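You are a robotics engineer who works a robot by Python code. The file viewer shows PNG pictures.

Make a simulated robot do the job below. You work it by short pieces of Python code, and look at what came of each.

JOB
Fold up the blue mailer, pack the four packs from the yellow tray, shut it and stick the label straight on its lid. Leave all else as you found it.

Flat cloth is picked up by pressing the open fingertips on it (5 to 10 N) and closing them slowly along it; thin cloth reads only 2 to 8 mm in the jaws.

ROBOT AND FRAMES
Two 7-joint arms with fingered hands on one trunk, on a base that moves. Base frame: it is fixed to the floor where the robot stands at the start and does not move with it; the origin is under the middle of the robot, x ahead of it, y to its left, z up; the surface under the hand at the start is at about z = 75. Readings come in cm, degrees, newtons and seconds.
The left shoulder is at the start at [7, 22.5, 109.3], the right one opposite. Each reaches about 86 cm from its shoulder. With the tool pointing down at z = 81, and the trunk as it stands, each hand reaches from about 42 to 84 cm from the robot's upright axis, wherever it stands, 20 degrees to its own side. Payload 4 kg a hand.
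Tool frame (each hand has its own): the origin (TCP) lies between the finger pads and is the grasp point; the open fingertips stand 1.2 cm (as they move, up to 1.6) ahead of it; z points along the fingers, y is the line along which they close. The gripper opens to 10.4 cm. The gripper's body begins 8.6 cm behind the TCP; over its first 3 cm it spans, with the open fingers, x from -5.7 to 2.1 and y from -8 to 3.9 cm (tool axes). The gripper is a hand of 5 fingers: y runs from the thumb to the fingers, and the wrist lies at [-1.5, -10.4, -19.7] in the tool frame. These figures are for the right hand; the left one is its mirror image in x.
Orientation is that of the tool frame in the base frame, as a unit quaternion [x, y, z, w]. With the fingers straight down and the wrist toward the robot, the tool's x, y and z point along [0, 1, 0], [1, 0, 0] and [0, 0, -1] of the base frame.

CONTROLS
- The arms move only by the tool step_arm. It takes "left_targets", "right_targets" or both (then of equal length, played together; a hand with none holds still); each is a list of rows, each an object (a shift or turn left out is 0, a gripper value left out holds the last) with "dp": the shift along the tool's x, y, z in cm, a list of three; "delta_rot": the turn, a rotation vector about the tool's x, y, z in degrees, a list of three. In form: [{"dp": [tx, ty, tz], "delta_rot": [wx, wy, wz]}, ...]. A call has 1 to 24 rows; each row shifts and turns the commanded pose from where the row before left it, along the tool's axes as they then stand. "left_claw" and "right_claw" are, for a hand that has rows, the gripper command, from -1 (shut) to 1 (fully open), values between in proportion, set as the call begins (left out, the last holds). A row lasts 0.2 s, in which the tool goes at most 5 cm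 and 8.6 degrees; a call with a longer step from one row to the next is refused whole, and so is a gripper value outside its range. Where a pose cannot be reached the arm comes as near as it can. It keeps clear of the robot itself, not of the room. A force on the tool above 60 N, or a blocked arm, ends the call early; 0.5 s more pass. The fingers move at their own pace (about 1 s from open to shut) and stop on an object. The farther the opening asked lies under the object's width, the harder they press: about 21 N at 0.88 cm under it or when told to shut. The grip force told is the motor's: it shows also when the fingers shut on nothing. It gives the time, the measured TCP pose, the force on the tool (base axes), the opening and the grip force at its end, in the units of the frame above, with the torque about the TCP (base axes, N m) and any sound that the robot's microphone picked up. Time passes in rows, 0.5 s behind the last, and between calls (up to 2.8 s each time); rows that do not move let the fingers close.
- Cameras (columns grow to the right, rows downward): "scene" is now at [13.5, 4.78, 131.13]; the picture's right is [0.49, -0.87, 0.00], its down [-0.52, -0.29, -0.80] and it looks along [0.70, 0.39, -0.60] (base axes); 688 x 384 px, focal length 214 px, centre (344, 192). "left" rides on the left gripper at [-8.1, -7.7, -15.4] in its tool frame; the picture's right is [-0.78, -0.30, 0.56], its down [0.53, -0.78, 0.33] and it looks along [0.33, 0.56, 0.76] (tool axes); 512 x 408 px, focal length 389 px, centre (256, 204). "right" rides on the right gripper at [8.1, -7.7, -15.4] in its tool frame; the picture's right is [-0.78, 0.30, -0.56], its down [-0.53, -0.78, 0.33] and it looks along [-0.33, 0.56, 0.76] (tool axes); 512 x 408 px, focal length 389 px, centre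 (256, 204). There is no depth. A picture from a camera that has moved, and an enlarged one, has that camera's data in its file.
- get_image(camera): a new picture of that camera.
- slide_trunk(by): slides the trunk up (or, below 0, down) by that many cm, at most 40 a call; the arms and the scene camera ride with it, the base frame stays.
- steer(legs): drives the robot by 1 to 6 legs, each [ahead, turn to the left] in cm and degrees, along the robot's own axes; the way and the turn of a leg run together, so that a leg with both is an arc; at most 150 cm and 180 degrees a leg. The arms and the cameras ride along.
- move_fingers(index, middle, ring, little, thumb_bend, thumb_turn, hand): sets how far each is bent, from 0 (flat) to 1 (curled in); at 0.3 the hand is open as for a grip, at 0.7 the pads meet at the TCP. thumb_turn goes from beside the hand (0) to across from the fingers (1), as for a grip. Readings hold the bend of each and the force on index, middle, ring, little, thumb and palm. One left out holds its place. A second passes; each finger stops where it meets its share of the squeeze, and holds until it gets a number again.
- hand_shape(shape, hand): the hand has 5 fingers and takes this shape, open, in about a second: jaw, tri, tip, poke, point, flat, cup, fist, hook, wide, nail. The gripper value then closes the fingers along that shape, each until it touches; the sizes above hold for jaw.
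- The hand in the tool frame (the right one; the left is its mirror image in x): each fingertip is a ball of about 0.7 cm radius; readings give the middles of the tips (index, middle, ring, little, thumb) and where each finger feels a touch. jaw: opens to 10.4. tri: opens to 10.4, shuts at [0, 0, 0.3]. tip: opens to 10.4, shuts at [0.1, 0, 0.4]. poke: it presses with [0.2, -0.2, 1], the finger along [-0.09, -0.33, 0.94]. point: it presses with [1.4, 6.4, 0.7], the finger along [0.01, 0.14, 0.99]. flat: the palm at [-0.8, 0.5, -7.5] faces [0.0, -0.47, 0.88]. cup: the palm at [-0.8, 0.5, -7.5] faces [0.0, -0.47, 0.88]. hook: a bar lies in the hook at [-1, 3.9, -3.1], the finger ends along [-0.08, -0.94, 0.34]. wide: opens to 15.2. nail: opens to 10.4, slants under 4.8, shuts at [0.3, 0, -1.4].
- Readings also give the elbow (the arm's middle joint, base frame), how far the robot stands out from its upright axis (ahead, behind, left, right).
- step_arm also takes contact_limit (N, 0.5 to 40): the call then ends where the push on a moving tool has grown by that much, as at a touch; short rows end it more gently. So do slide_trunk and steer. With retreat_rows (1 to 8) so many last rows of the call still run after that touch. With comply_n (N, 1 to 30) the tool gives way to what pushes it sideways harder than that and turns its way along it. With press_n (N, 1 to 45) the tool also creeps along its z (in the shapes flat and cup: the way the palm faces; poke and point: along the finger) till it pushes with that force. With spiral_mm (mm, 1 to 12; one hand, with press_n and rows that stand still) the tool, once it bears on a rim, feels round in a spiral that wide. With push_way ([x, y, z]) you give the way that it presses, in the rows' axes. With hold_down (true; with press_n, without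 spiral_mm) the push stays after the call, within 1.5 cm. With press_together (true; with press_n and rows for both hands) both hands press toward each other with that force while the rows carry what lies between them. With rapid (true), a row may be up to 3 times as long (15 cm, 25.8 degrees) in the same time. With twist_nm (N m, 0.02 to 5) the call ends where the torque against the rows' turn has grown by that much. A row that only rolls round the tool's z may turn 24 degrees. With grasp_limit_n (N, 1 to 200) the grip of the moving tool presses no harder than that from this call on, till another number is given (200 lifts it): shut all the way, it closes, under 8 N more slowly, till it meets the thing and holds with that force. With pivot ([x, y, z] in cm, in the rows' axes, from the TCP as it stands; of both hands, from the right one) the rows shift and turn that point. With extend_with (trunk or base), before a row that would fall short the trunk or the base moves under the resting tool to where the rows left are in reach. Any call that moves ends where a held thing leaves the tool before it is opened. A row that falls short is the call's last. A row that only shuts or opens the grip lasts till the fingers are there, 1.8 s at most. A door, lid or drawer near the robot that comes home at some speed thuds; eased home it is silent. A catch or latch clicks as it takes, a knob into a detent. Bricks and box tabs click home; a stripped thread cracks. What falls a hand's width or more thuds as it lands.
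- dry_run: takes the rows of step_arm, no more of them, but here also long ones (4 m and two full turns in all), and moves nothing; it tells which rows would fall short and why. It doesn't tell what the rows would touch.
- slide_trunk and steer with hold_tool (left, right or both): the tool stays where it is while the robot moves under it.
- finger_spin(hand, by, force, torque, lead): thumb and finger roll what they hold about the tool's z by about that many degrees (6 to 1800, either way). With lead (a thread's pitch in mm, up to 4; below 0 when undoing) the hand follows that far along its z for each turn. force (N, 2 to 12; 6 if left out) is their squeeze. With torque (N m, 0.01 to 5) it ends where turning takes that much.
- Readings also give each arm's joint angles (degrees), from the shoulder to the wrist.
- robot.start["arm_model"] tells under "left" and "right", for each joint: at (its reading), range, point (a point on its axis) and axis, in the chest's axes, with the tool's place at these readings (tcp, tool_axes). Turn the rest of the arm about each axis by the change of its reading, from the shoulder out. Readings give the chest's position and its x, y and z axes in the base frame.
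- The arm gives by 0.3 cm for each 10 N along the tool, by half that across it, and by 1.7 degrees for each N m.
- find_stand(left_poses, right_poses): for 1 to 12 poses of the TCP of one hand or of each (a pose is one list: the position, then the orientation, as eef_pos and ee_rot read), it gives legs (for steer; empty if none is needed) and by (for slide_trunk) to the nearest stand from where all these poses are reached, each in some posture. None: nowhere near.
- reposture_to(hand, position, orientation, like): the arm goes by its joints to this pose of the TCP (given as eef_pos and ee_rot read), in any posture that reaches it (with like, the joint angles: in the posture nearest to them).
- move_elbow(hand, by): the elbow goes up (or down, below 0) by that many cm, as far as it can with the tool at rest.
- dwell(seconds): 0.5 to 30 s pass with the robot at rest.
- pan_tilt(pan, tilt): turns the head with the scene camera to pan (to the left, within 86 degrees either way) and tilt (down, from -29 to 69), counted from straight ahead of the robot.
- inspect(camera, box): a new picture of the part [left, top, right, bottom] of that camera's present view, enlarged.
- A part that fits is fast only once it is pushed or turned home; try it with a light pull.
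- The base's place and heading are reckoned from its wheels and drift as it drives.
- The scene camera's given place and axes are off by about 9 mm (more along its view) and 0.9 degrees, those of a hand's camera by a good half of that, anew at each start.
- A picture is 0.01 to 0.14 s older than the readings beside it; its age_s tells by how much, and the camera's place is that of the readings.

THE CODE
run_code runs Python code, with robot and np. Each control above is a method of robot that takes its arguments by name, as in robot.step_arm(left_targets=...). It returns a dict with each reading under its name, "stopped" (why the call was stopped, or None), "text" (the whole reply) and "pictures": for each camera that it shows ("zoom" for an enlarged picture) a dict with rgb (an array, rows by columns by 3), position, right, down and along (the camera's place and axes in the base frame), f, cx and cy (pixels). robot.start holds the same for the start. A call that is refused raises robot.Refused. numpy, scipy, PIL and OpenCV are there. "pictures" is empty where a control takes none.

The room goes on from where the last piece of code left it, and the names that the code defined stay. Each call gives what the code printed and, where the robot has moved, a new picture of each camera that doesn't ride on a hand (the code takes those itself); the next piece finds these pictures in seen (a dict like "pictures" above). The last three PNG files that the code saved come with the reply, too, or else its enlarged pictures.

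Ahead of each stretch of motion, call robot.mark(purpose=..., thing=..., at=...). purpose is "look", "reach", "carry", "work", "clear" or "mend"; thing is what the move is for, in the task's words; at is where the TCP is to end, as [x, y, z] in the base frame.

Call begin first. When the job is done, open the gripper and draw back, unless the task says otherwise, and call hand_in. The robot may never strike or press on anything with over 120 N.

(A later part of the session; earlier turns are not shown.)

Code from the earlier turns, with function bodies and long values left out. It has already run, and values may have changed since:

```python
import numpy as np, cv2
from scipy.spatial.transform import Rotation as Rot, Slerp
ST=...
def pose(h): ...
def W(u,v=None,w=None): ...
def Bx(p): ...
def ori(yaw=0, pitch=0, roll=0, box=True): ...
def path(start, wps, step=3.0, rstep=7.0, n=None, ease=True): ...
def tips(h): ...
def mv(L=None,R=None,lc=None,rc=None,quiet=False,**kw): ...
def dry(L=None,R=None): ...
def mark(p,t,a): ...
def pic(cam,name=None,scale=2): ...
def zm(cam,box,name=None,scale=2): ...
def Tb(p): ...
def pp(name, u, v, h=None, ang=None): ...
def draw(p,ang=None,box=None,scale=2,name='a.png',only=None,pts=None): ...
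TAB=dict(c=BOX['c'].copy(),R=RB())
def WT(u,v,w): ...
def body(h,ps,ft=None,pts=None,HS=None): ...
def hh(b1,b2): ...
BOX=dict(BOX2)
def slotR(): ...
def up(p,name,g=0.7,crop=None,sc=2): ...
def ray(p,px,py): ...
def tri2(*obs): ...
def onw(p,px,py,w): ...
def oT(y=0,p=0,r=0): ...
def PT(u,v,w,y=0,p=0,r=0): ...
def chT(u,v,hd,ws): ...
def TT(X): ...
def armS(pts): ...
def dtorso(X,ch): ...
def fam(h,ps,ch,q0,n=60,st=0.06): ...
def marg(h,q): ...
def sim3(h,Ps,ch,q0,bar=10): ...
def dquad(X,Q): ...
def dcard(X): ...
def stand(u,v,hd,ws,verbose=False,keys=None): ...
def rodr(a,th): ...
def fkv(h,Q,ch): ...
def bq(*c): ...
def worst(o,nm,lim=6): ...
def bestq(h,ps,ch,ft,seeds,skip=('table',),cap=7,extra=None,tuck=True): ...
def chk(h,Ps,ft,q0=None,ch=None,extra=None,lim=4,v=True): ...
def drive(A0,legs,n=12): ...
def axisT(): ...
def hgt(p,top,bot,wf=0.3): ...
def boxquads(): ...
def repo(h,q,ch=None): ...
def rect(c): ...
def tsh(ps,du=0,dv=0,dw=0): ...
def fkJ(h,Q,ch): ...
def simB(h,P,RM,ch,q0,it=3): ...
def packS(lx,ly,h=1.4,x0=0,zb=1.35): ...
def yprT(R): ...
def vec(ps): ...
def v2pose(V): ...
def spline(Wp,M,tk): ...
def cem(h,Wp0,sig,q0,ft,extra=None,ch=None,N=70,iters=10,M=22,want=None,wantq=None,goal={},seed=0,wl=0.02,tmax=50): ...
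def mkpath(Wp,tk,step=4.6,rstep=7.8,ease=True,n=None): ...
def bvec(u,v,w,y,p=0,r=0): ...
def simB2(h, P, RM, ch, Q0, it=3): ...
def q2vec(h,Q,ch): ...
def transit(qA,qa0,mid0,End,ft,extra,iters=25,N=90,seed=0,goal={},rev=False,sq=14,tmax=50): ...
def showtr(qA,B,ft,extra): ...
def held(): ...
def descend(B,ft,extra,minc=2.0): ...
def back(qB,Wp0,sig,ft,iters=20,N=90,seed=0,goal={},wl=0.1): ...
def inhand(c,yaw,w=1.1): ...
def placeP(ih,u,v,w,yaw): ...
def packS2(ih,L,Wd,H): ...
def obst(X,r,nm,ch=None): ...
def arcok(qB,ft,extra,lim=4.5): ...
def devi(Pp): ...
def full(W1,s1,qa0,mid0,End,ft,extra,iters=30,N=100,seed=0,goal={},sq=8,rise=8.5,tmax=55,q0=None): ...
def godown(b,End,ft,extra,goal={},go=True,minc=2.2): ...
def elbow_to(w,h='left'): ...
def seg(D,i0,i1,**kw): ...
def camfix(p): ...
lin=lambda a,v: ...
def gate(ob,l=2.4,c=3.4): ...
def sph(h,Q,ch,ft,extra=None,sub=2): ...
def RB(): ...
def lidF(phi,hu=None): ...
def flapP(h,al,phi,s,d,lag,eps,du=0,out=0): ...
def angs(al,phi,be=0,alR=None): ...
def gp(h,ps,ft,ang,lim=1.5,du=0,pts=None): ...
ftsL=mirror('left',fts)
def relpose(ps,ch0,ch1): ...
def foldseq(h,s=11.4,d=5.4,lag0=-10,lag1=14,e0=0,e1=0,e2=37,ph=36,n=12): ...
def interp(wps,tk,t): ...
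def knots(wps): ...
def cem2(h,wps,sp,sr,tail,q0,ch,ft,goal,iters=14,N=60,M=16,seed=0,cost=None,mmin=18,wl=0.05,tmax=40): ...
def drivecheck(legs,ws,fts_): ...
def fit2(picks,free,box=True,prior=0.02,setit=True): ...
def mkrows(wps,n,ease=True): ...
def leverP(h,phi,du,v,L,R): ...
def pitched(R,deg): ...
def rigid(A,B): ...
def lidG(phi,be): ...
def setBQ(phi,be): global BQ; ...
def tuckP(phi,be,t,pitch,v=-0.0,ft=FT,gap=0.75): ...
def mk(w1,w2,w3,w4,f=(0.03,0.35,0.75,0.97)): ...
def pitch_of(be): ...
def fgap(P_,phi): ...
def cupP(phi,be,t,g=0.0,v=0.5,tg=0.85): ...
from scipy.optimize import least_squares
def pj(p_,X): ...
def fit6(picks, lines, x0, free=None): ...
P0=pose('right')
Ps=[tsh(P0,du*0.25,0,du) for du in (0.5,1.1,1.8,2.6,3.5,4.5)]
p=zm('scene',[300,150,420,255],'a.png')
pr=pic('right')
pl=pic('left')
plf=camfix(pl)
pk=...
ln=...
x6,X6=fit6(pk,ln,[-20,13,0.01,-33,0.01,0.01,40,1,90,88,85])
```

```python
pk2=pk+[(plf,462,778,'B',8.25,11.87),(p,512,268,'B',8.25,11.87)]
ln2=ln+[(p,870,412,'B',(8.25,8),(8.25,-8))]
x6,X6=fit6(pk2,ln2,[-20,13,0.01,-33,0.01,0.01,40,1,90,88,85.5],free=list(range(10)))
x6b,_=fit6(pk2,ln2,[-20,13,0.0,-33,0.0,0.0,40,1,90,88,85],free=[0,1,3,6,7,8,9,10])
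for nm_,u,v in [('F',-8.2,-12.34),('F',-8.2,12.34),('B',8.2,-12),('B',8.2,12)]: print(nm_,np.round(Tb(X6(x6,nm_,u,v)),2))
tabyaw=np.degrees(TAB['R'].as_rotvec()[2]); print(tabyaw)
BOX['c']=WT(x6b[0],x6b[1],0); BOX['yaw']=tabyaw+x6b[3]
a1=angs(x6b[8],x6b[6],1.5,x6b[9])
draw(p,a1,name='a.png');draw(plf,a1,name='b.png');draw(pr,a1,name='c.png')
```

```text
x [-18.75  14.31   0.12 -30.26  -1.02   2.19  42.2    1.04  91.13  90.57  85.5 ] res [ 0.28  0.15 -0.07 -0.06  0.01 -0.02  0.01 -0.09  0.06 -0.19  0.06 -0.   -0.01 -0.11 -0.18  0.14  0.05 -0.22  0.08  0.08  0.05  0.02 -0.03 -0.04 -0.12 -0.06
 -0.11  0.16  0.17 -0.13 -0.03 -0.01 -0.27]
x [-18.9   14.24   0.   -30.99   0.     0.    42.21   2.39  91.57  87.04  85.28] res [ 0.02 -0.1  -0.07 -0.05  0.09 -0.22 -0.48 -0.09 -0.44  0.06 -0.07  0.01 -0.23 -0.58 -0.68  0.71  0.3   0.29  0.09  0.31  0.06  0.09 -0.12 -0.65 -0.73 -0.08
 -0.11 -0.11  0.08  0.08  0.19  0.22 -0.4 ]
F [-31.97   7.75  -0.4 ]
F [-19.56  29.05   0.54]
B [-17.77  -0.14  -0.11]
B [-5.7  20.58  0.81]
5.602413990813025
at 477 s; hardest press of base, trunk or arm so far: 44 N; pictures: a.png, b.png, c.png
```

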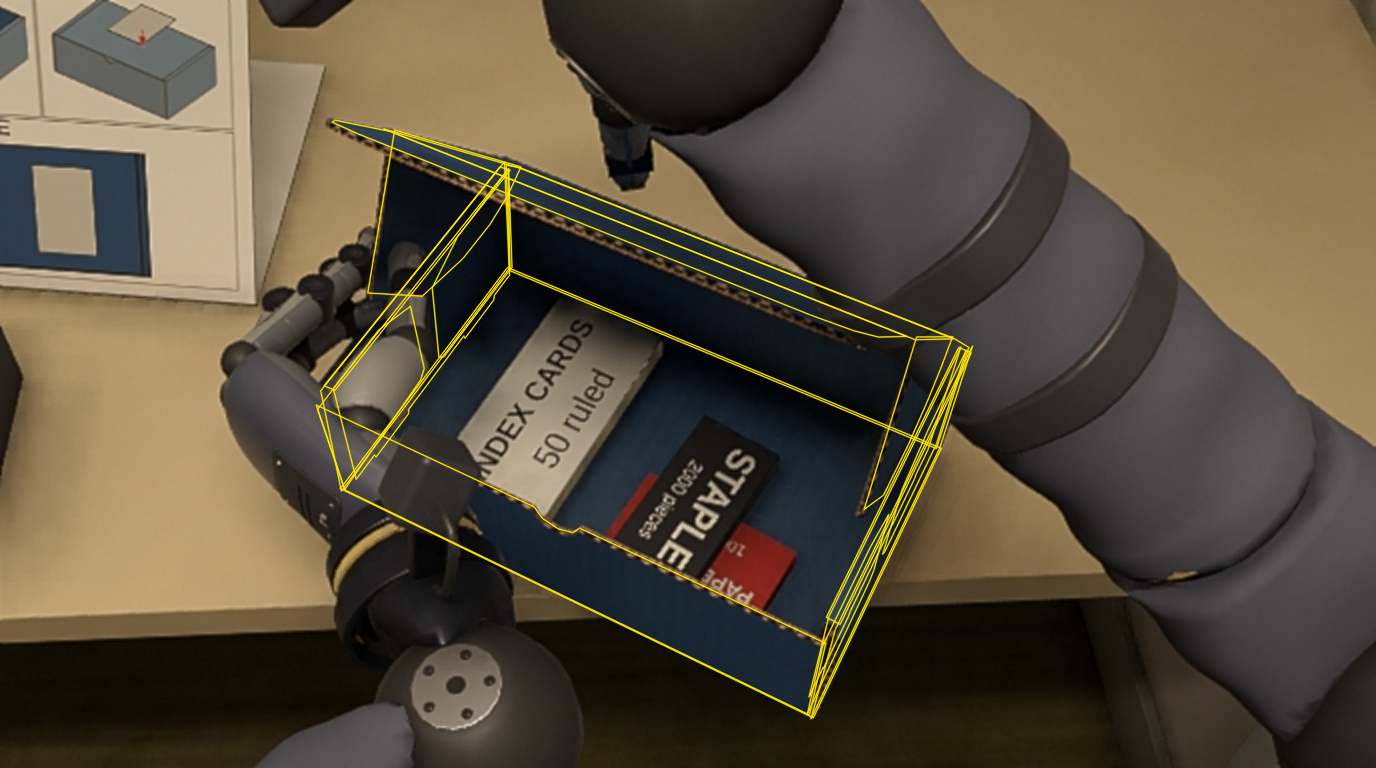

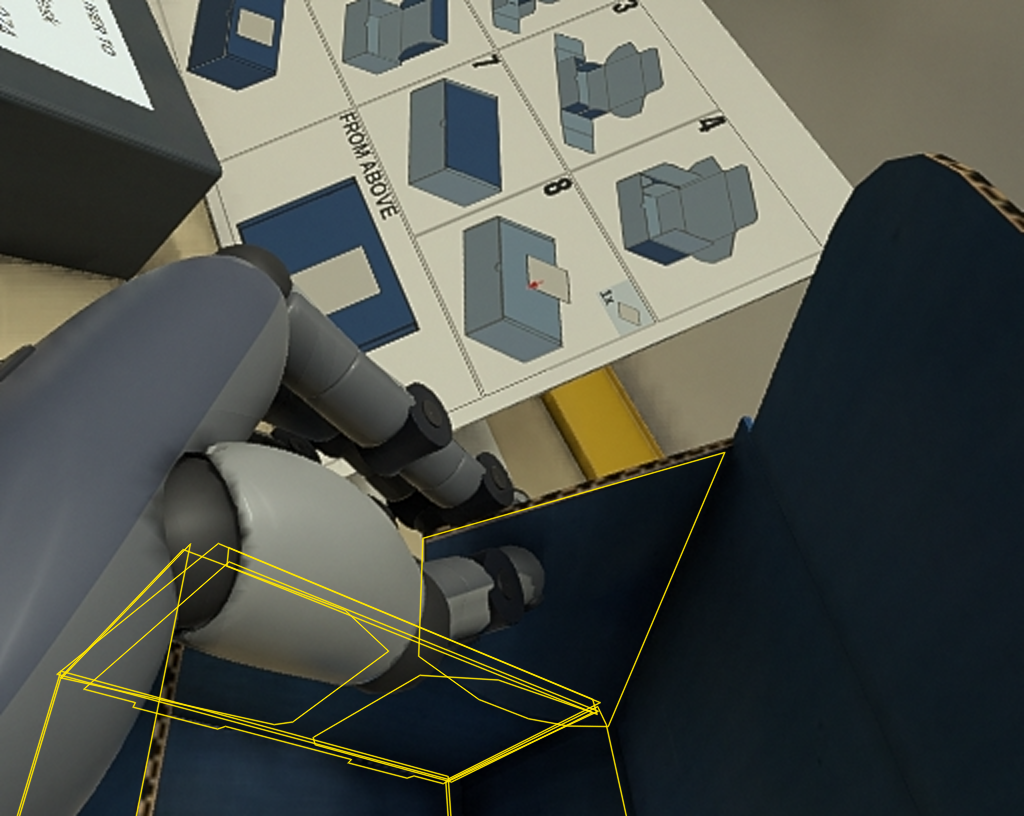

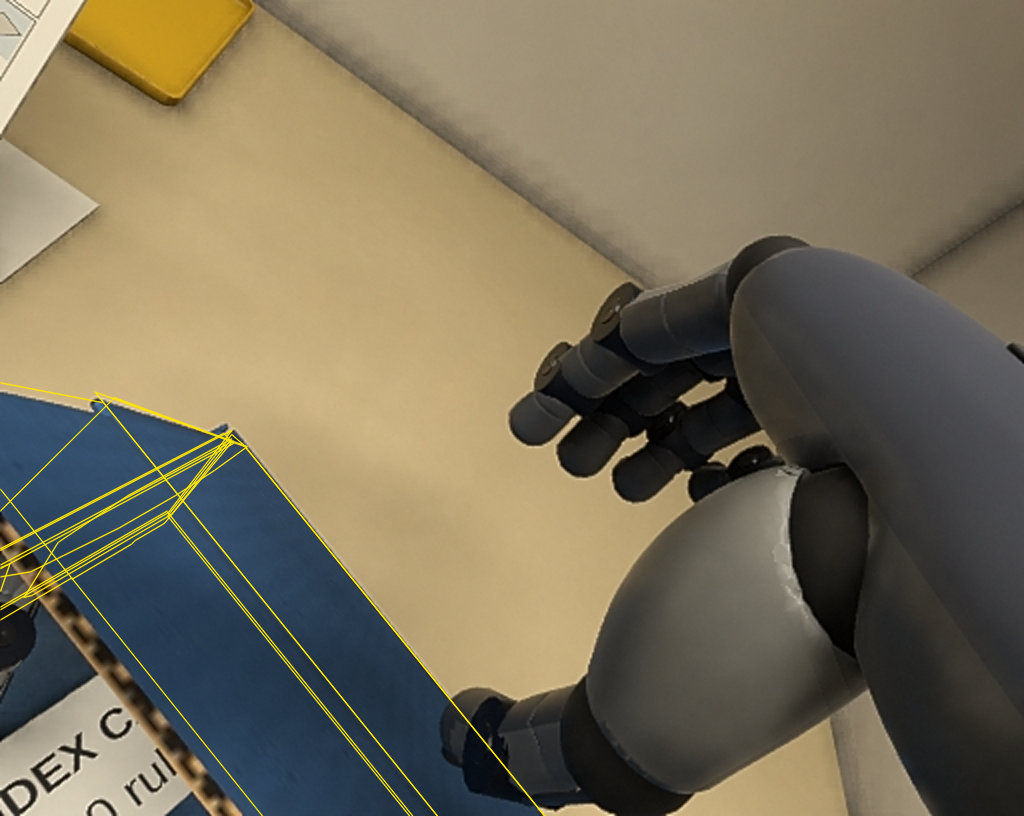

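```python
BOX['c']=WT(-18.82,14.28,0); BOX['yaw']=tabyaw-30.6
PHI=42.2
def sd(P_,phi):
    H,es,en,C,et,nt=lidG(phi,0); b=Bx(P_); x=b[[0,2]]-H
    return round(x@es,2),round(x@en,2),round(b[1],2)
print('P',np.round(Bx(pose('left')[0]),2),sd(pose('left')[0],PHI),'thumb R',np.round(Bx(tips('right')[4]),2),sd(tips('right')[4],PHI))
FT=np.array(ST['right_fingertips']); print(FT)
BOXY=dict(BOX)
def boxabout(dyaw):
    P_=pose('left')[0]; R=Rot.from_euler('z',dyaw,degrees=True)
    c=P_+R.apply(BOXY['c']-P_); return {'c':c,'yaw':BOXY['yaw']+dyaw}
for dy in (26,28,30):
    b=boxabout(dy); BOX.update(b); print(dy,np.round(Tb(BOX['c']),2),[np.round(Tb(W(u,v,0))[:2],1) for u,v in ((-8.3,-13),(-8.3,13),(8.3,13))])
BOX.update(boxabout(28)); setBQ(PHI,0)
bl=body('left',pose('left'),ftsL)
print(gp('left',pose('left'),ftsL,angs(92,PHI,0),lim=1.5))
for v in (6,7.5,8.5):
  for be,t,pit in ((0,7.5,10),(45,7.0,10),(75,6.2,12),(93,5.8,18)):
    P_=tuckP(PHI,be,t,pit,v,FT,0.85)
    print(v,be,np.round(Bx(P_[0]),1),round(hh(body('right',P_,FT),bl)[2],1),hh(body('right',P_,FT),bl)[:2],np.round(fgap(P_,PHI),2))
for be in (80,85,90,95,100): print(be,gp('left',pose('left'),ftsL,angs(92,PHI,be),lim=2))
BOX.update(BOXY); setBQ(PHI,0)
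```

```text
P [-4.35 11.26 13.92] (np.float64(12.69), np.float64(5.77), np.float64(11.26)) thumb R [-2.26  0.31 22.77] (np.float64(17.83), np.float64(-1.72), np.float64(0.31))
[[ 0.59  3.65  0.43]
 [-1.09  3.57  0.31]
 [-2.72  3.62 -0.01]
 [-4.29  3.91 -1.2 ]
 [-0.53 -4.13  0.25]]
26 [-13.4   14.61   0.  ] [array([-22.7,   2.3]), array([-20.6,  28.2]), array([-4.1, 26.9])]
28 [-13.    14.74   0.  ] [array([-21.9,   2.1]), array([-20.7,  28.1]), array([-4.1, 27.3])]
30 [-12.6   14.88   0.  ] [array([-21.,   2.]), array([-20.8,  28. ]), array([-4.2, 27.8])]
eFL/little:1.0 SL/little:0.7 spL/little:0.6 inL/little:0.7 dL/index:-0.2 dL/middle:-0.1 dL/ring:0.2 dL/thumb:0.2
6 0 [-2.6  6.5 27.3] 10.8 ('thumb', 'thumb') [ 6.58 19.1 ]
6 45 [-5.2  6.5 22.3] 5.8 ('thumb', 'thumb') [ 1.39 17.15]
6 75 [-4.1  6.5 19.2] 3.4 ('thumb', 'thumb') [ 0.11 14.26]
6 93 [-3.1  6.5 18.2] 2.5 ('thumb', 'thumb') [ 0.41 13.09]
7.5 0 [-2.6  8.  27.3] 10.4 ('thumb', 'thumb') [ 6.58 19.1 ]
7.5 45 [-5.2  8.  22.3] 5.2 ('thumb', 'thumb') [ 1.39 17.15]
7.5 75 [-4.1  8.  19.2] 2.6 ('thumb', 'thumb') [ 0.11 14.26]
7.5 93 [-3.1  8.  18.2] 1.4 ('thumb', 'thumb') [ 0.41 13.09]
8.5 0 [-2.6  9.  27.3] 10.3 ('thumb', 'thumb') [ 6.58 19.1 ]
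8.5 45 [-5.2  9.  22.3] 5.0 ('thumb', 'thumb') [ 1.39 17.15]
8.5 75 [-4.1  9.  19.2] 2.2 ('thumb', 'thumb') [ 0.11 14.26]
8.5 93 [-3.1  9.  18.2] 1.0 ('thumb', 'thumb') [ 0.41 13.09]
80 tuck/thenar:1.8 tuck/thumb:1.0 eFL/little:1.0 SL/little:0.7 spL/little:0.6 spL/ring:2.0 inL/little:0.7 inL/ring:2.0 dL/index:-0.2 dL/middle:-0.1 dL/ring:0.2 dL/thumb:0.2
85 tuck/thenar:1.9 tuck/thumb:0.6 eFL/little:1.0 SL/little:0.7 spL/little:0.6 spL/ring:2.0 inL/little:0.7 inL/ring:2.0 dL/index:-0.2 dL/middle:-0.1 dL/ring:0.2 dL/thumb:0.2
90 tuck/thumb:0.2 eFL/little:1.0 SL/little:0.7 spL/little:0.6 spL/ring:2.0 inL/little:0.7 inL/ring:2.0 dL/index:-0.2 dL/middle:-0.1 dL/ring:0.2 dL/thumb:0.2
95 tuck/thumb:-0.2 eFL/little:1.0 SL/little:0.7 spL/little:0.6 spL/ring:2.0 inL/little:0.7 inL/ring:2.0 dL/index:-0.2 dL/middle:-0.1 dL/ring:0.2 dL/thumb:0.2
100 tuck/index:1.9 tuck/thumb:-0.5 eFL/little:1.0 SL/little:0.7 spL/little:0.6 spL/ring:2.0 inL/little:0.7 inL/ring:2.0 dL/index:-0.2 dL/middle:-0.1 dL/ring:0.2 dL/thumb:0.2
at 477 s; hardest press of base, trunk or arm so far: 44 N; pictures: none, as the robot has not moved
```

```python
def flapcoords(x,X,pt):
    O=X(x,'lid',16.55,11.57); S=X(x,'lid',32.45,11.57); es=(S-O)/np.linalg.norm(S-O)
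    D=X(x,'dL',29,18.71)-O; ed=D-(D@es)*es; ed/=np.linalg.norm(ed); n=np.cross(es,ed)
    return np.round([(pt-O)@es,(pt-O)@ed,(pt-O)@n],2)
Pl=pose('left')
for x in (x6,x6b):
    print(flapcoords(x,X6,Pl[0]),[flapcoords(x,X6,Pl[0]+Pl[1].apply(t)).tolist() for t in ST['left_touch']])
print(flapcoords(x6,X6,X6(x6,'dL',29,18.71)),flapcoords(x6,X6,X6(x6,'dL',31.85,11.6)))
zl=zm('left',[180,200,380,360]); up(zl,'a.png',0.55)
```

```text
[12.01  5.7  -0.36] [[12.38, 5.19, -0.12], [11.03, 6.28, -0.24], [10.23, 7.28, -0.05], [11.4, 13.0, -0.72], [11.73, 5.29, 0.1]]
[12.57  5.61  0.04] [[12.95, 5.11, 0.31], [11.58, 6.17, 0.11], [10.75, 7.16, 0.25], [11.84, 12.88, -0.52], [12.28, 5.2, 0.5]]
[12.45  7.06 -0.  ] [15.3  -0.05  0.08]
at 477 s; hardest press of base, trunk or arm so far: 44 N; pictures: a.png
```

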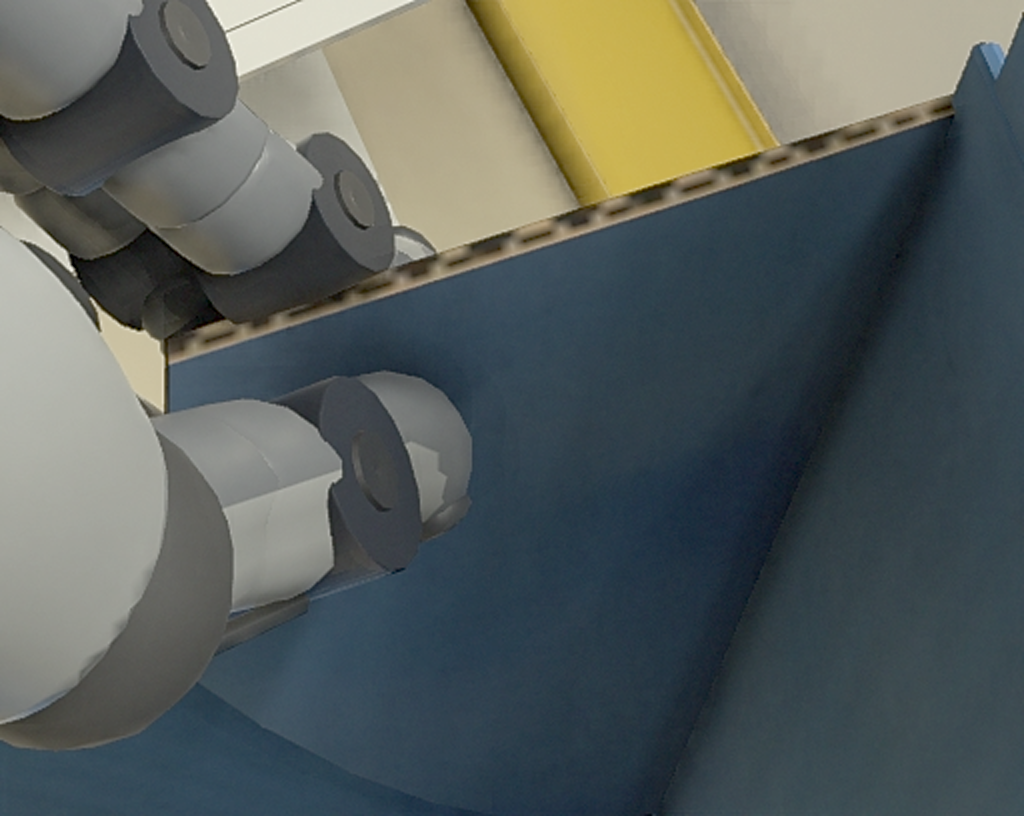

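```python
P0=pose('right')
Rp=oT(-5,20,0)
def thumbAt(X_,R): return (X_-R.apply(FT[4]),R)
BOX.update(BOXY); setBQ(PHI,1)
H,es,en,C,et,nt=lidG(PHI,1); TIP=C+7.3*et; print(TIP)
vb=1.5
wp=[thumbAt(W(-4.0,0.6,26.0),oT(-5,16,0)),thumbAt(W(-7.2,1.2,27.9),Rp),thumbAt(W(-9.2,vb,26.6),Rp),thumbAt(W(-8.9,vb,24.3),Rp)]
Ps=path(P0,wp,step=2.2,rstep=6)
Q,ob,nm=chk('right',[P0]+list(Ps),FT)
for P_,q in zip(Ps,Q[1:]): print(np.round(Bx(P_[0]),1),np.round(q),gp('right',P_,FT,angs(90,PHI,1),lim=2),round(hh(body('right',P_,FT),bl)[2],1))
for u in (-8.2,-7.9,-7.6,-7.3): print(u,gp('right',thumbAt(W(u,vb,24.3),Rp),FT,angs(90,PHI,1),lim=2))
dry(None,Ps)
```

```text
[-7.23 25.5 ]
right err 0.0 marg 3 q [45.0, 4.0, -56.0, 117.0, -10.0, -109.0, 54.0] E [-43.0, -4.0, 22.0] | lid 1.8(thumb@0) tuck 1.0(thumb@0)
[ 0.8  2.5 24.7] [  45.    8.  -46.  110.   -0. -102.   49.] tuck/thumb:1.3 10.7
[ 0.2  2.6 26.1] [  47.    7.  -47.  111.   -1. -104.   49.] tuck/thumb:1.8 10.2
[-1.   2.8 27.7] [  48.    6.  -48.  113.   -2. -107.   49.] tuck/thumb:2.0 9.5
[-2.6  3.1 29.1] [  49.    4.  -49.  115.   -4. -109.   50.] tuck/thumb:1.7 8.4
[-4.5  3.4 29.5] [  49.    3.  -52.  117.   -7. -111.   51.] tuck/thumb:1.5 7.0
[-6.   3.6 28.2] [  47.    2.  -54.  118.   -9. -112.   53.] tuck/thumb:1.2 5.1
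[-5.9  3.6 26.8] [  46.    3.  -55.  117.   -9. -110.   54.] tuck/thumb:0.9 4.5
[-5.7  3.6 25.9] [  45.    4.  -56.  117.  -10. -109.   54.] tuck/thumb:1.1 4.4
-8.2 tuck/thumb:0.6
-7.9 tuck/thumb:0.3
-7.6 tuck/thumb:0.1
-7.3 tuck/thumb:-0.1
dry: every row is in reach
at 477 s; hardest press of base, trunk or arm so far: 44 N; pictures: scene
```

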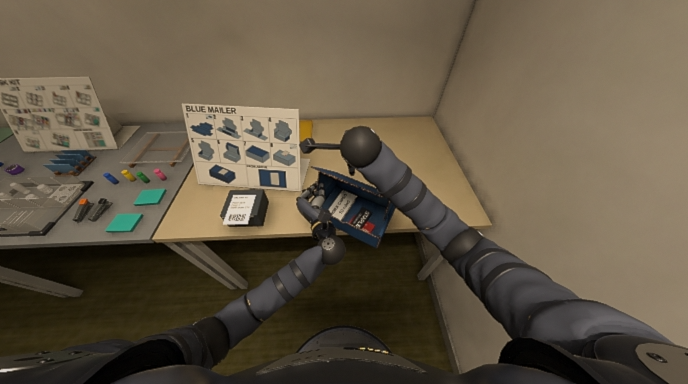

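```python
Rp=oT(-5,22,0)
wp=[thumbAt(W(-4.0,0.5,26.0),oT(-5,18,0)),thumbAt(W(-7.2,0.8,27.9),Rp),thumbAt(W(-9.1,1.0,26.6),Rp),thumbAt(W(-8.7,1.0,24.4),Rp)]
Ps=list(path(P0,wp,step=2.3,rstep=6))
push=[]
for dy in (0,5,11,17,22,25.5,26.5):
    BOX.update(boxabout(dy)); push.append(thumbAt(W(-7.45,1.0,24.2),Rp))
BOX.update(BOXY)
print(gp('right',push[0],FT,angs(90,PHI,1),lim=2))
Q,ob,nm=chk('right',[P0]+Ps+push,FT)
print([round(hh(body('right',P_,FT),bl)[2],1) for P_ in Ps+push]); print(np.round(Q[:,5]))
dry(None,Ps+push)
mark('mend','blue mailer, turned back by its tuck',push[-1][0])
r=mv(R=Ps+push)
print(ST['left_ft_force'],ST['left_moment'],ST['left_finger forces'],ST['left_touch'])
BOX.update(boxabout(26.5))
p=zm('scene',[235,105,485,275]); pr=pic('right'); pl=pic('left'); plf=camfix(pl)
a1=angs(91,PHI-1,1)
draw(p,a1,name='a.png',only=['lid','tuck','F']);draw(plf,a1,name='b.png',only=['lid','tuck','F','dL']);draw(pr,a1,name='c.png',only=['lid','tuck','F'])
```

```text
tuck/thumb:0.1
right err 0.0 marg 4 q [45.0, 10.0, -51.0, 113.0, -6.0, -99.0, 52.0] E [-43.0, -7.0, 23.0] | lid 1.8(thumb@0) tuck -0.4(thumb@10)
[10.7, 10.2, 9.5, 8.4, 7.1, 5.1, 4.5, 4.5, 5.6, 6.5, 7.6, 8.7, 9.6, 10.0, 10.1]
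[-101. -102. -103. -106. -109. -111. -111. -109. -108. -106. -105. -103. -102. -101. -100.  -99.]
dry: every row is in reach
clock: 480.2 | left_touch: [[-0.56, -0.18, 0.39], [1.14, -0.24, 0.36], [2.57, -0.21, 0.34], -, [-0.08, -0.58, 0.3]] | right_touch: [-, -, -, -, [-0.44, -3.91, -2.58]] | right joints allow a turn about the tool's z of: [40.0, -250.0] | hardest press of base, trunk or arm so far: 44 N | stops so far: 1  
  right box [ 0.56  2.81 26.09] F [-1.2 -1.9 -0.8] M [-0.02, 0.03, 0.03] w 6.26 ff [0.0, 0.0, 0.0, 0.0, 2.3, 0.1] elb [18.69, -4.2, 97.5] q [45.7, 9.5, -50.6, 113.5, -5.8, -99.6, 51.7]
[2.8, 0.2, 3.4] [0.01, 0.03, 0.04] [3.8, 0.7, 1.7, 0.0, 6.1, 0.1] [[-0.56, -0.18, 0.39], [1.14, -0.24, 0.36], [2.57, -0.21, 0.34], None, [-0.08, -0.58, 0.3]]
at 480 s; hardest press of base, trunk or arm so far: 44 N; pictures: scene, a.png, b.png, c.png
```

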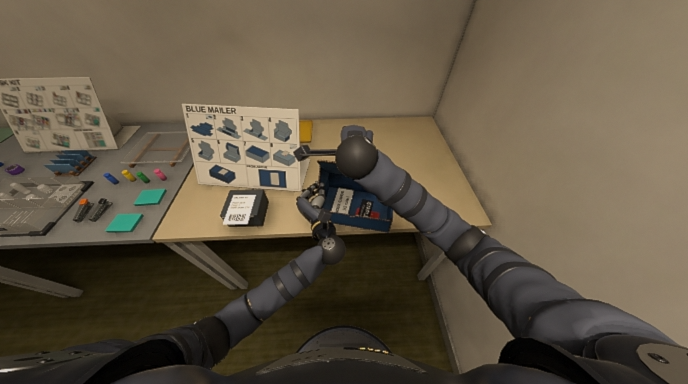

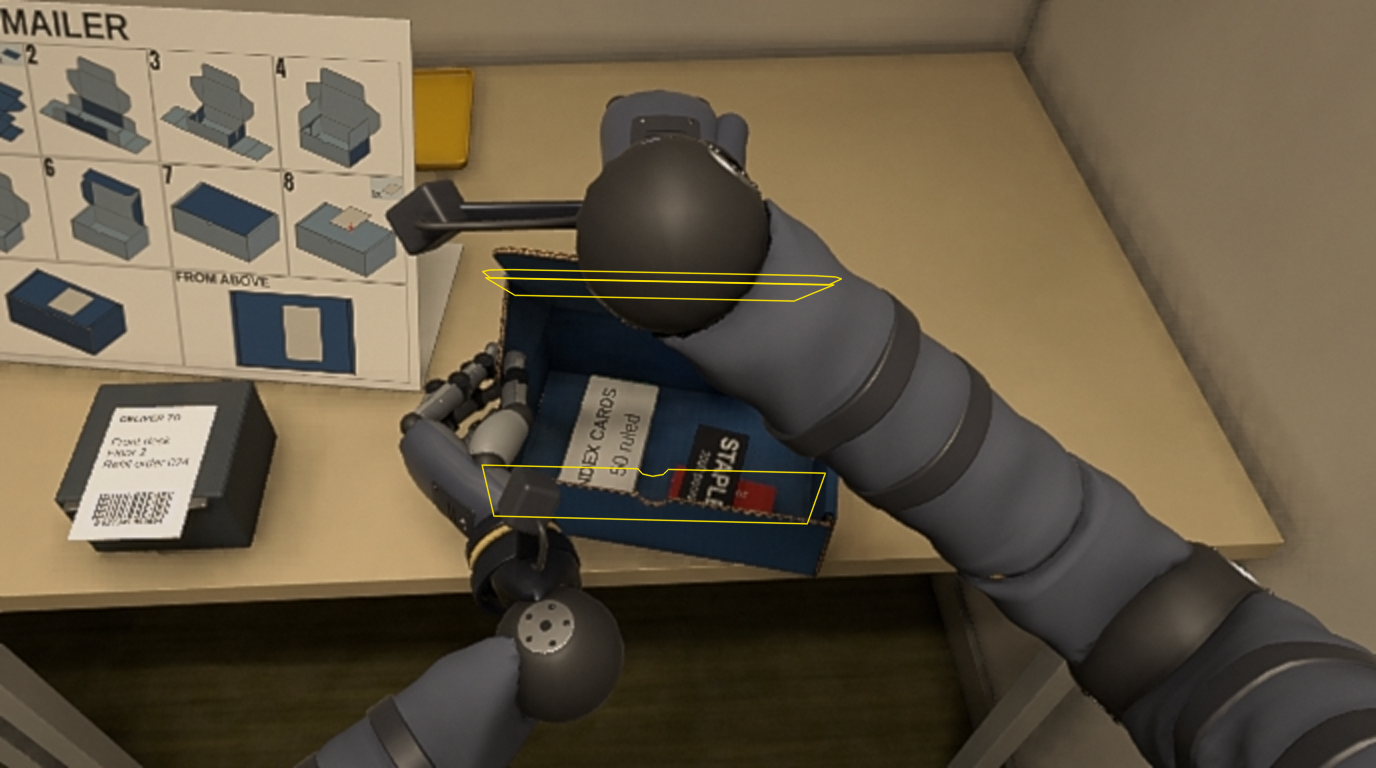

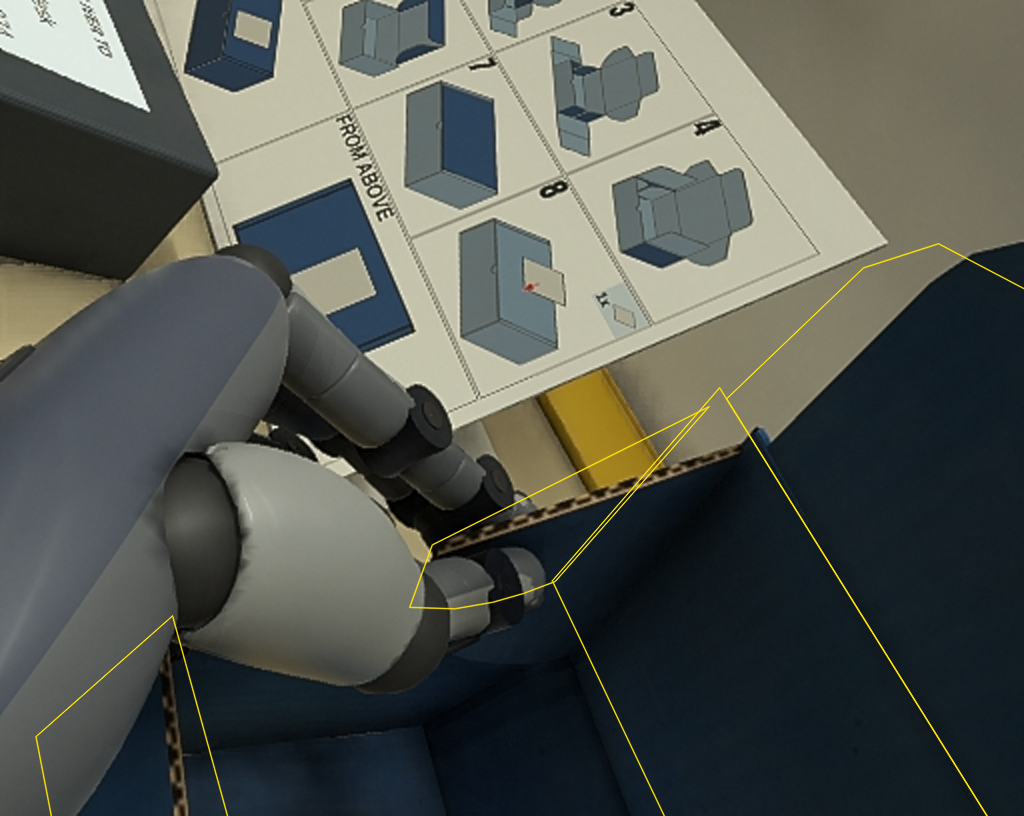

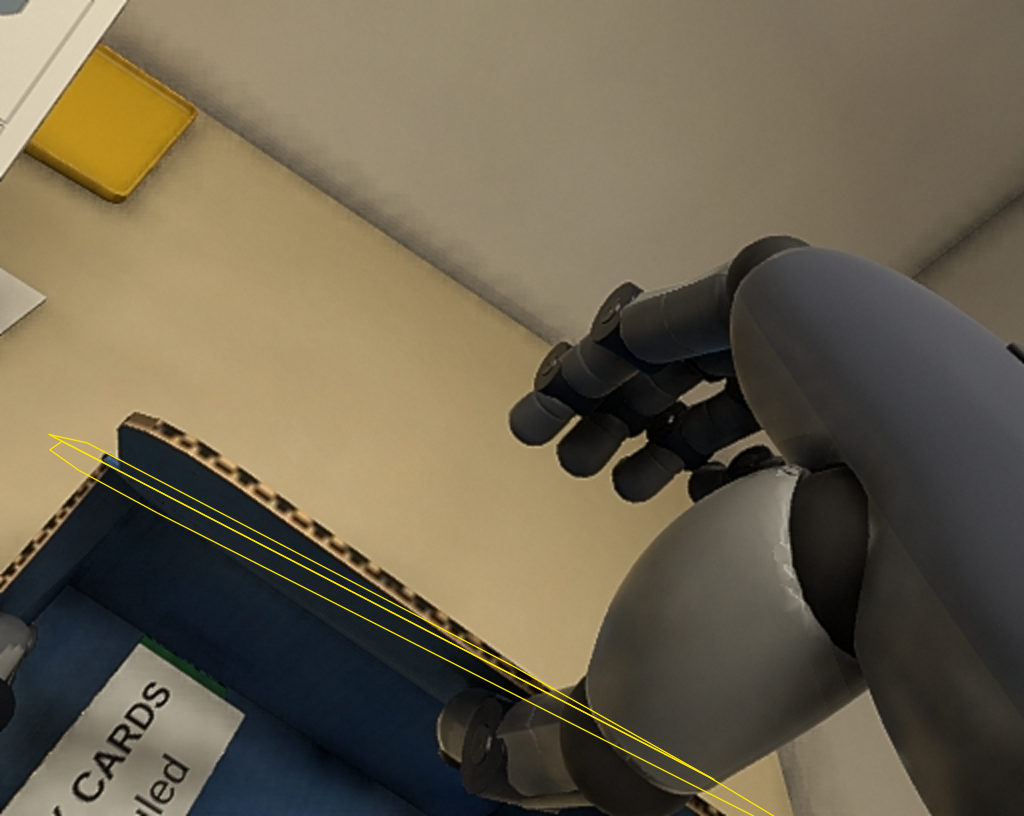

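```python
pk=[(p,831,524,'F',-16.22,-12.34),(p,816,575,'F',-8.2,-12.34),(p,548,372,'B',8.25,11.87),
    (plf,760,428,'lid',32.45,11.9),(plf,572,656,'lid',16.7,11.57),(plf,430,556,'dL',29,18.71),(plf,424,726,'B',8.25,11.87),(pr,106,456,'lid',32.45,11.9),(pr,68,588,'B',8.25,11.87)]
ln=[(p,540,252,'tuck',(39.75,8),(39.75,-8)),(p,560,484,'F',(-16.22,8),(-16.22,-8)),(p,750,512,'F',(-16.22,8),(-16.22,-8)),
    (p,570,537,'F',(-8.2,8),(-8.2,-8)),(plf,168,660,'F',(-16.22,11),(-16.22,6)),(plf,180,810,'F',(-16.22,11),(-16.22,6)),
    (plf,985,810,'lid',(32.45,11),(32.45,6)),(plf,632,810,'lid',(16.7,11),(16.7,6)),(plf,445,812,'B',(8.25,11),(8.25,6)),
    (pr,230,470,'tuck',(39.75,8),(39.75,4)),(pr,520,680,'tuck',(39.75,8),(39.75,4)),(pr,415,812,'B',(8.25,11),(8.25,6)),(pr,440,700,'lid',(32.45,11),(32.45,6)),(plf,900,315,'tuck',(33,11.3),(37,11.3))]
x6,X6=fit6(pk,ln,[-16,13,0.01,-12,0.01,0.01,36,1,90,88,85.5],free=list(range(9)))
x6b,_=fit6(pk,ln,[-16,13,0.0,-12,0.0,0.0,36,1,90,88,85.5],free=[0,1,3,6,7,8])
for nm_,u,v in [('F',-8.2,-12.34),('F',-8.2,12.34),('B',8.2,-12),('B',8.2,12)]: print(nm_,np.round(Tb(X6(x6,nm_,u,v)),2))
BOX['c']=WT(x6b[0],x6b[1],0); BOX['yaw']=tabyaw+x6b[3]
a1=angs(x6b[8],x6b[6],x6b[7],90)
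Pl=pose('left')
print(flapcoords(x6,X6,Pl[0]),[flapcoords(x6,X6,Pl[0]+Pl[1].apply(t)).tolist() for t in ST['left_touch'] if t])
Pr=pose('right'); tp=Pr[0]+Pr[1].apply(ST['right_touch'][4]); print(np.round(Bx(tp),2),np.round(Bx(X6(x6,'tuck',39.75,1)),2),np.round(Bx(X6(x6b,'tuck',39.75,1)),2))
draw(p,a1,name='a.png',only=['lid','tuck','F','B']);draw(plf,a1,name='b.png',only=['lid','tuck','F','dL','B']);draw(pr,a1,name='c.png',only=['lid','tuck','F','B'])
```

```text
x [-16.21  13.35  -0.04 -13.08   0.96   0.55  39.77  -7.7   86.65  88.    85.5 ] res [ 0.18  0.13 -0.13  0.11  0.22 -0.02 -0.06 -0.13  0.08 -0.1   0.25 -0.06 -0.21  0.01 -0.19  0.12 -0.03 -0.09 -0.01  0.18 -0.01  0.13 -0.08  0.01 -0.06  0.01
 -0.14 -0.03  0.    0.13  0.1  -0.11]
x [-16.16  13.24   0.   -13.12   0.     0.    38.96  -8.01  87.14  88.    85.5 ] res [ 0.19  0.18 -0.03  0.06  0.34 -0.11 -0.11 -0.26  0.11 -0.11  0.22 -0.06 -0.07  0.09 -0.34  0.08  0.16 -0.12  0.01  0.04 -0.09  0.12 -0.28 -0.19  0.08  0.1
 -0.   -0.03  0.04  0.36  0.12  0.06]
F [-26.91   3.17   0.07]
F [-21.32  27.21   0.3 ]
B [-11.01  -0.17  -0.21]
B [-5.58 23.2   0.02]
[11.94  5.67 -0.63] [[12.09, 5.0, -0.47], [10.88, 6.18, -0.31], [9.85, 7.18, -0.26], [11.83, 5.39, -0.04]]
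[-5.93  1.84 27.03] [-5.47  0.83 26.86] [-5.55  1.   27.01]
at 480 s; hardest press of base, trunk or arm so far: 44 N; pictures: a.png, b.png, c.png
```

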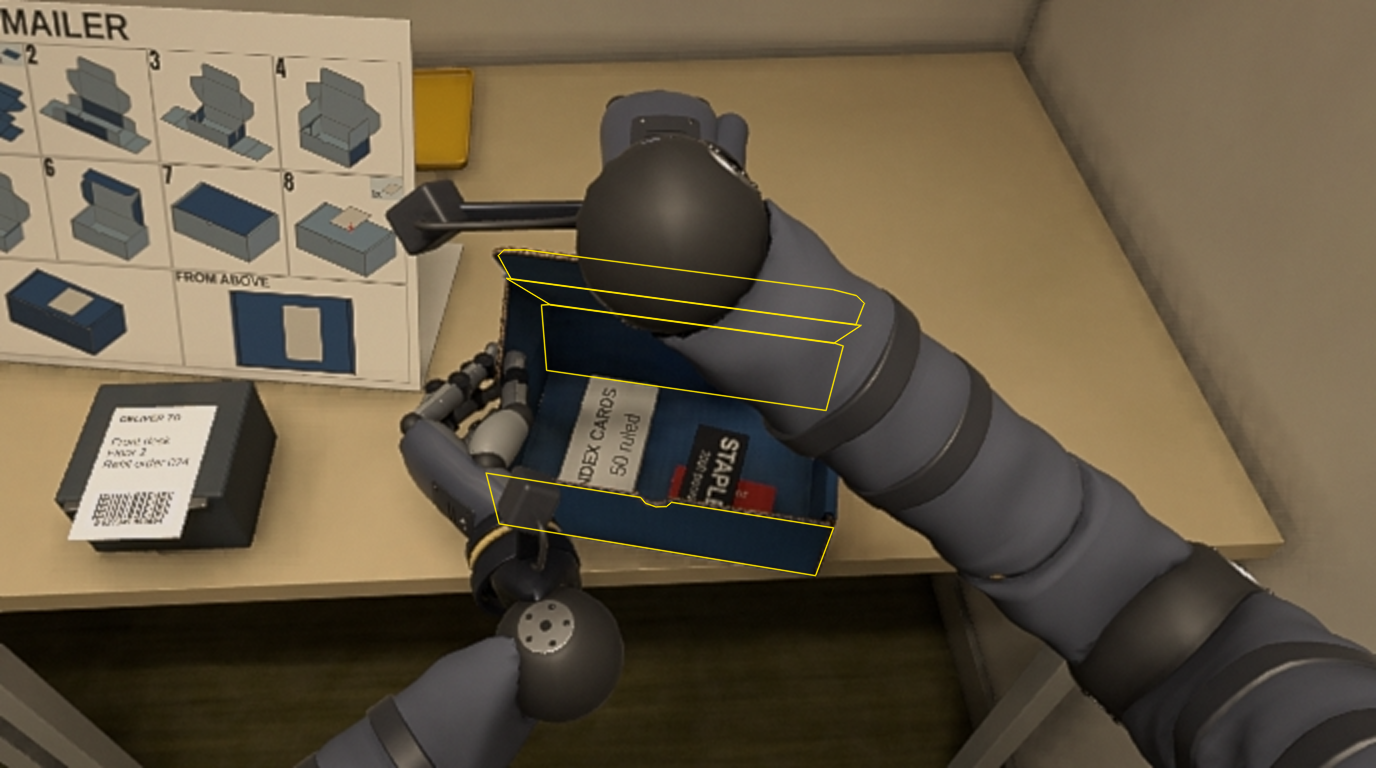

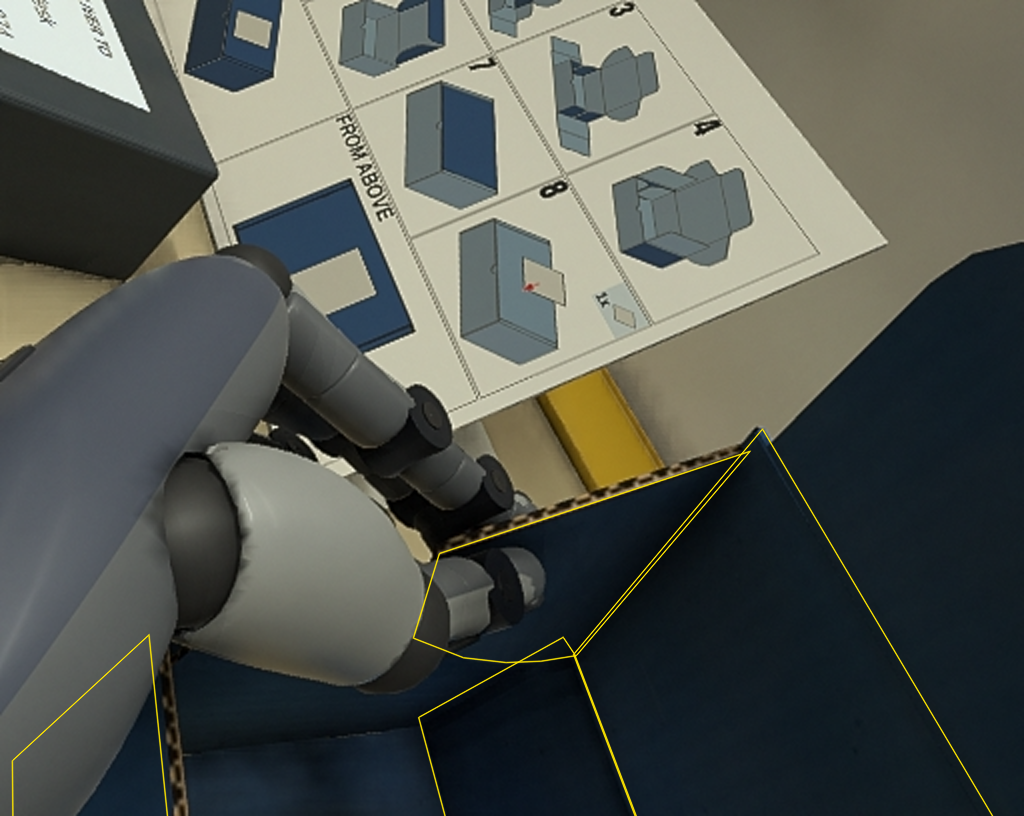

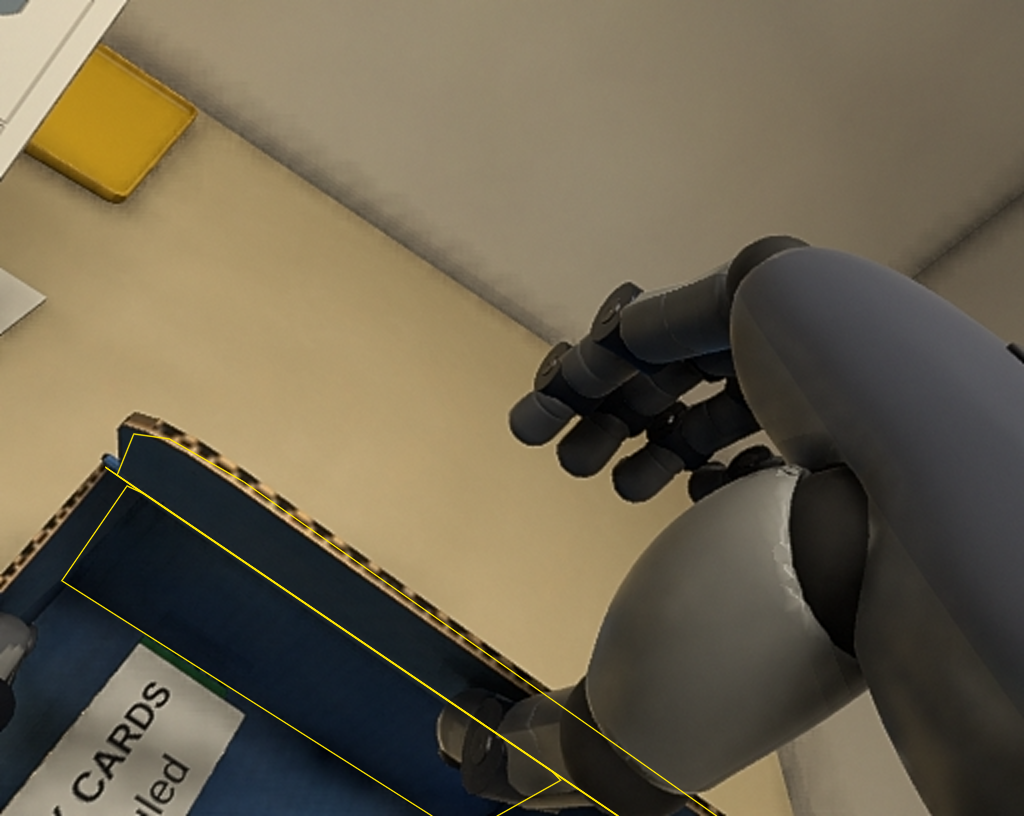

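```python
P0=pose('right'); L0=pose('left')
fr=[0.2,0.5,0.8,1.0]
Ps=[tsh(P0,3.2*f,0.4*f,0) for f in fr]; Ls=[tsh(L0,1.3*f,0,-0.1*f) for f in fr]
dry(Ls,Ps)
mark('mend','blue mailer, turned back by its tuck',Ps[-1][0])
r=mv(L=Ls,R=Ps)
p=zm('scene',[235,105,485,275],'a.png'); pr=pic('right','c.png'); pl=pic('left'); plf=camfix(pl); up(pl,'b.png',0.6)
```

```text
dry: every row is in reach
clock: 481.5 | left_touch: [[-0.57, -0.28, 0.5], [1.08, -0.22, 0.56], [2.59, -0.2, 0.34], -, [-0.07, -0.58, 0.19]] | right_touch: [-, -, -, -, [-0.31, -3.8, -2.6]] | left joints allow a turn about the tool's z of: [360.0, -70.0] | right joints allow a turn about the tool's z of: [50.0, -230.0] | hardest press of base, trunk or arm so far: 44 N | stops so far: 1  
  left box [-2.39 12.74 14.13] F [ 1.8 -0.5  4.1] M [-0.02, 0.01, 0.02] w 0.0 ff [5.1, 0.6, 1.5, 0.1, 7.2, 0.0] elb [0.59, 48.51, 88.09] q [14.0, 10.6, -51.4, 95.2, 113.7, 74.5, -8.7]
  right box [ 1.57  3.84 26.16] F [-1.6 -1.1  0. ] M [0.02, -0.02, 0.04] w 6.26 ff [0.0, 0.1, 0.0, 0.1, 2.4, 0.0] elb [19.5, -3.44, 98.24] q [47.6, 8.2, -49.2, 106.8, -4.6, -94.9, 50.7]
at 481 s; hardest press of base, trunk or arm so far: 44 N; pictures: scene, a.png, c.png, b.png
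```

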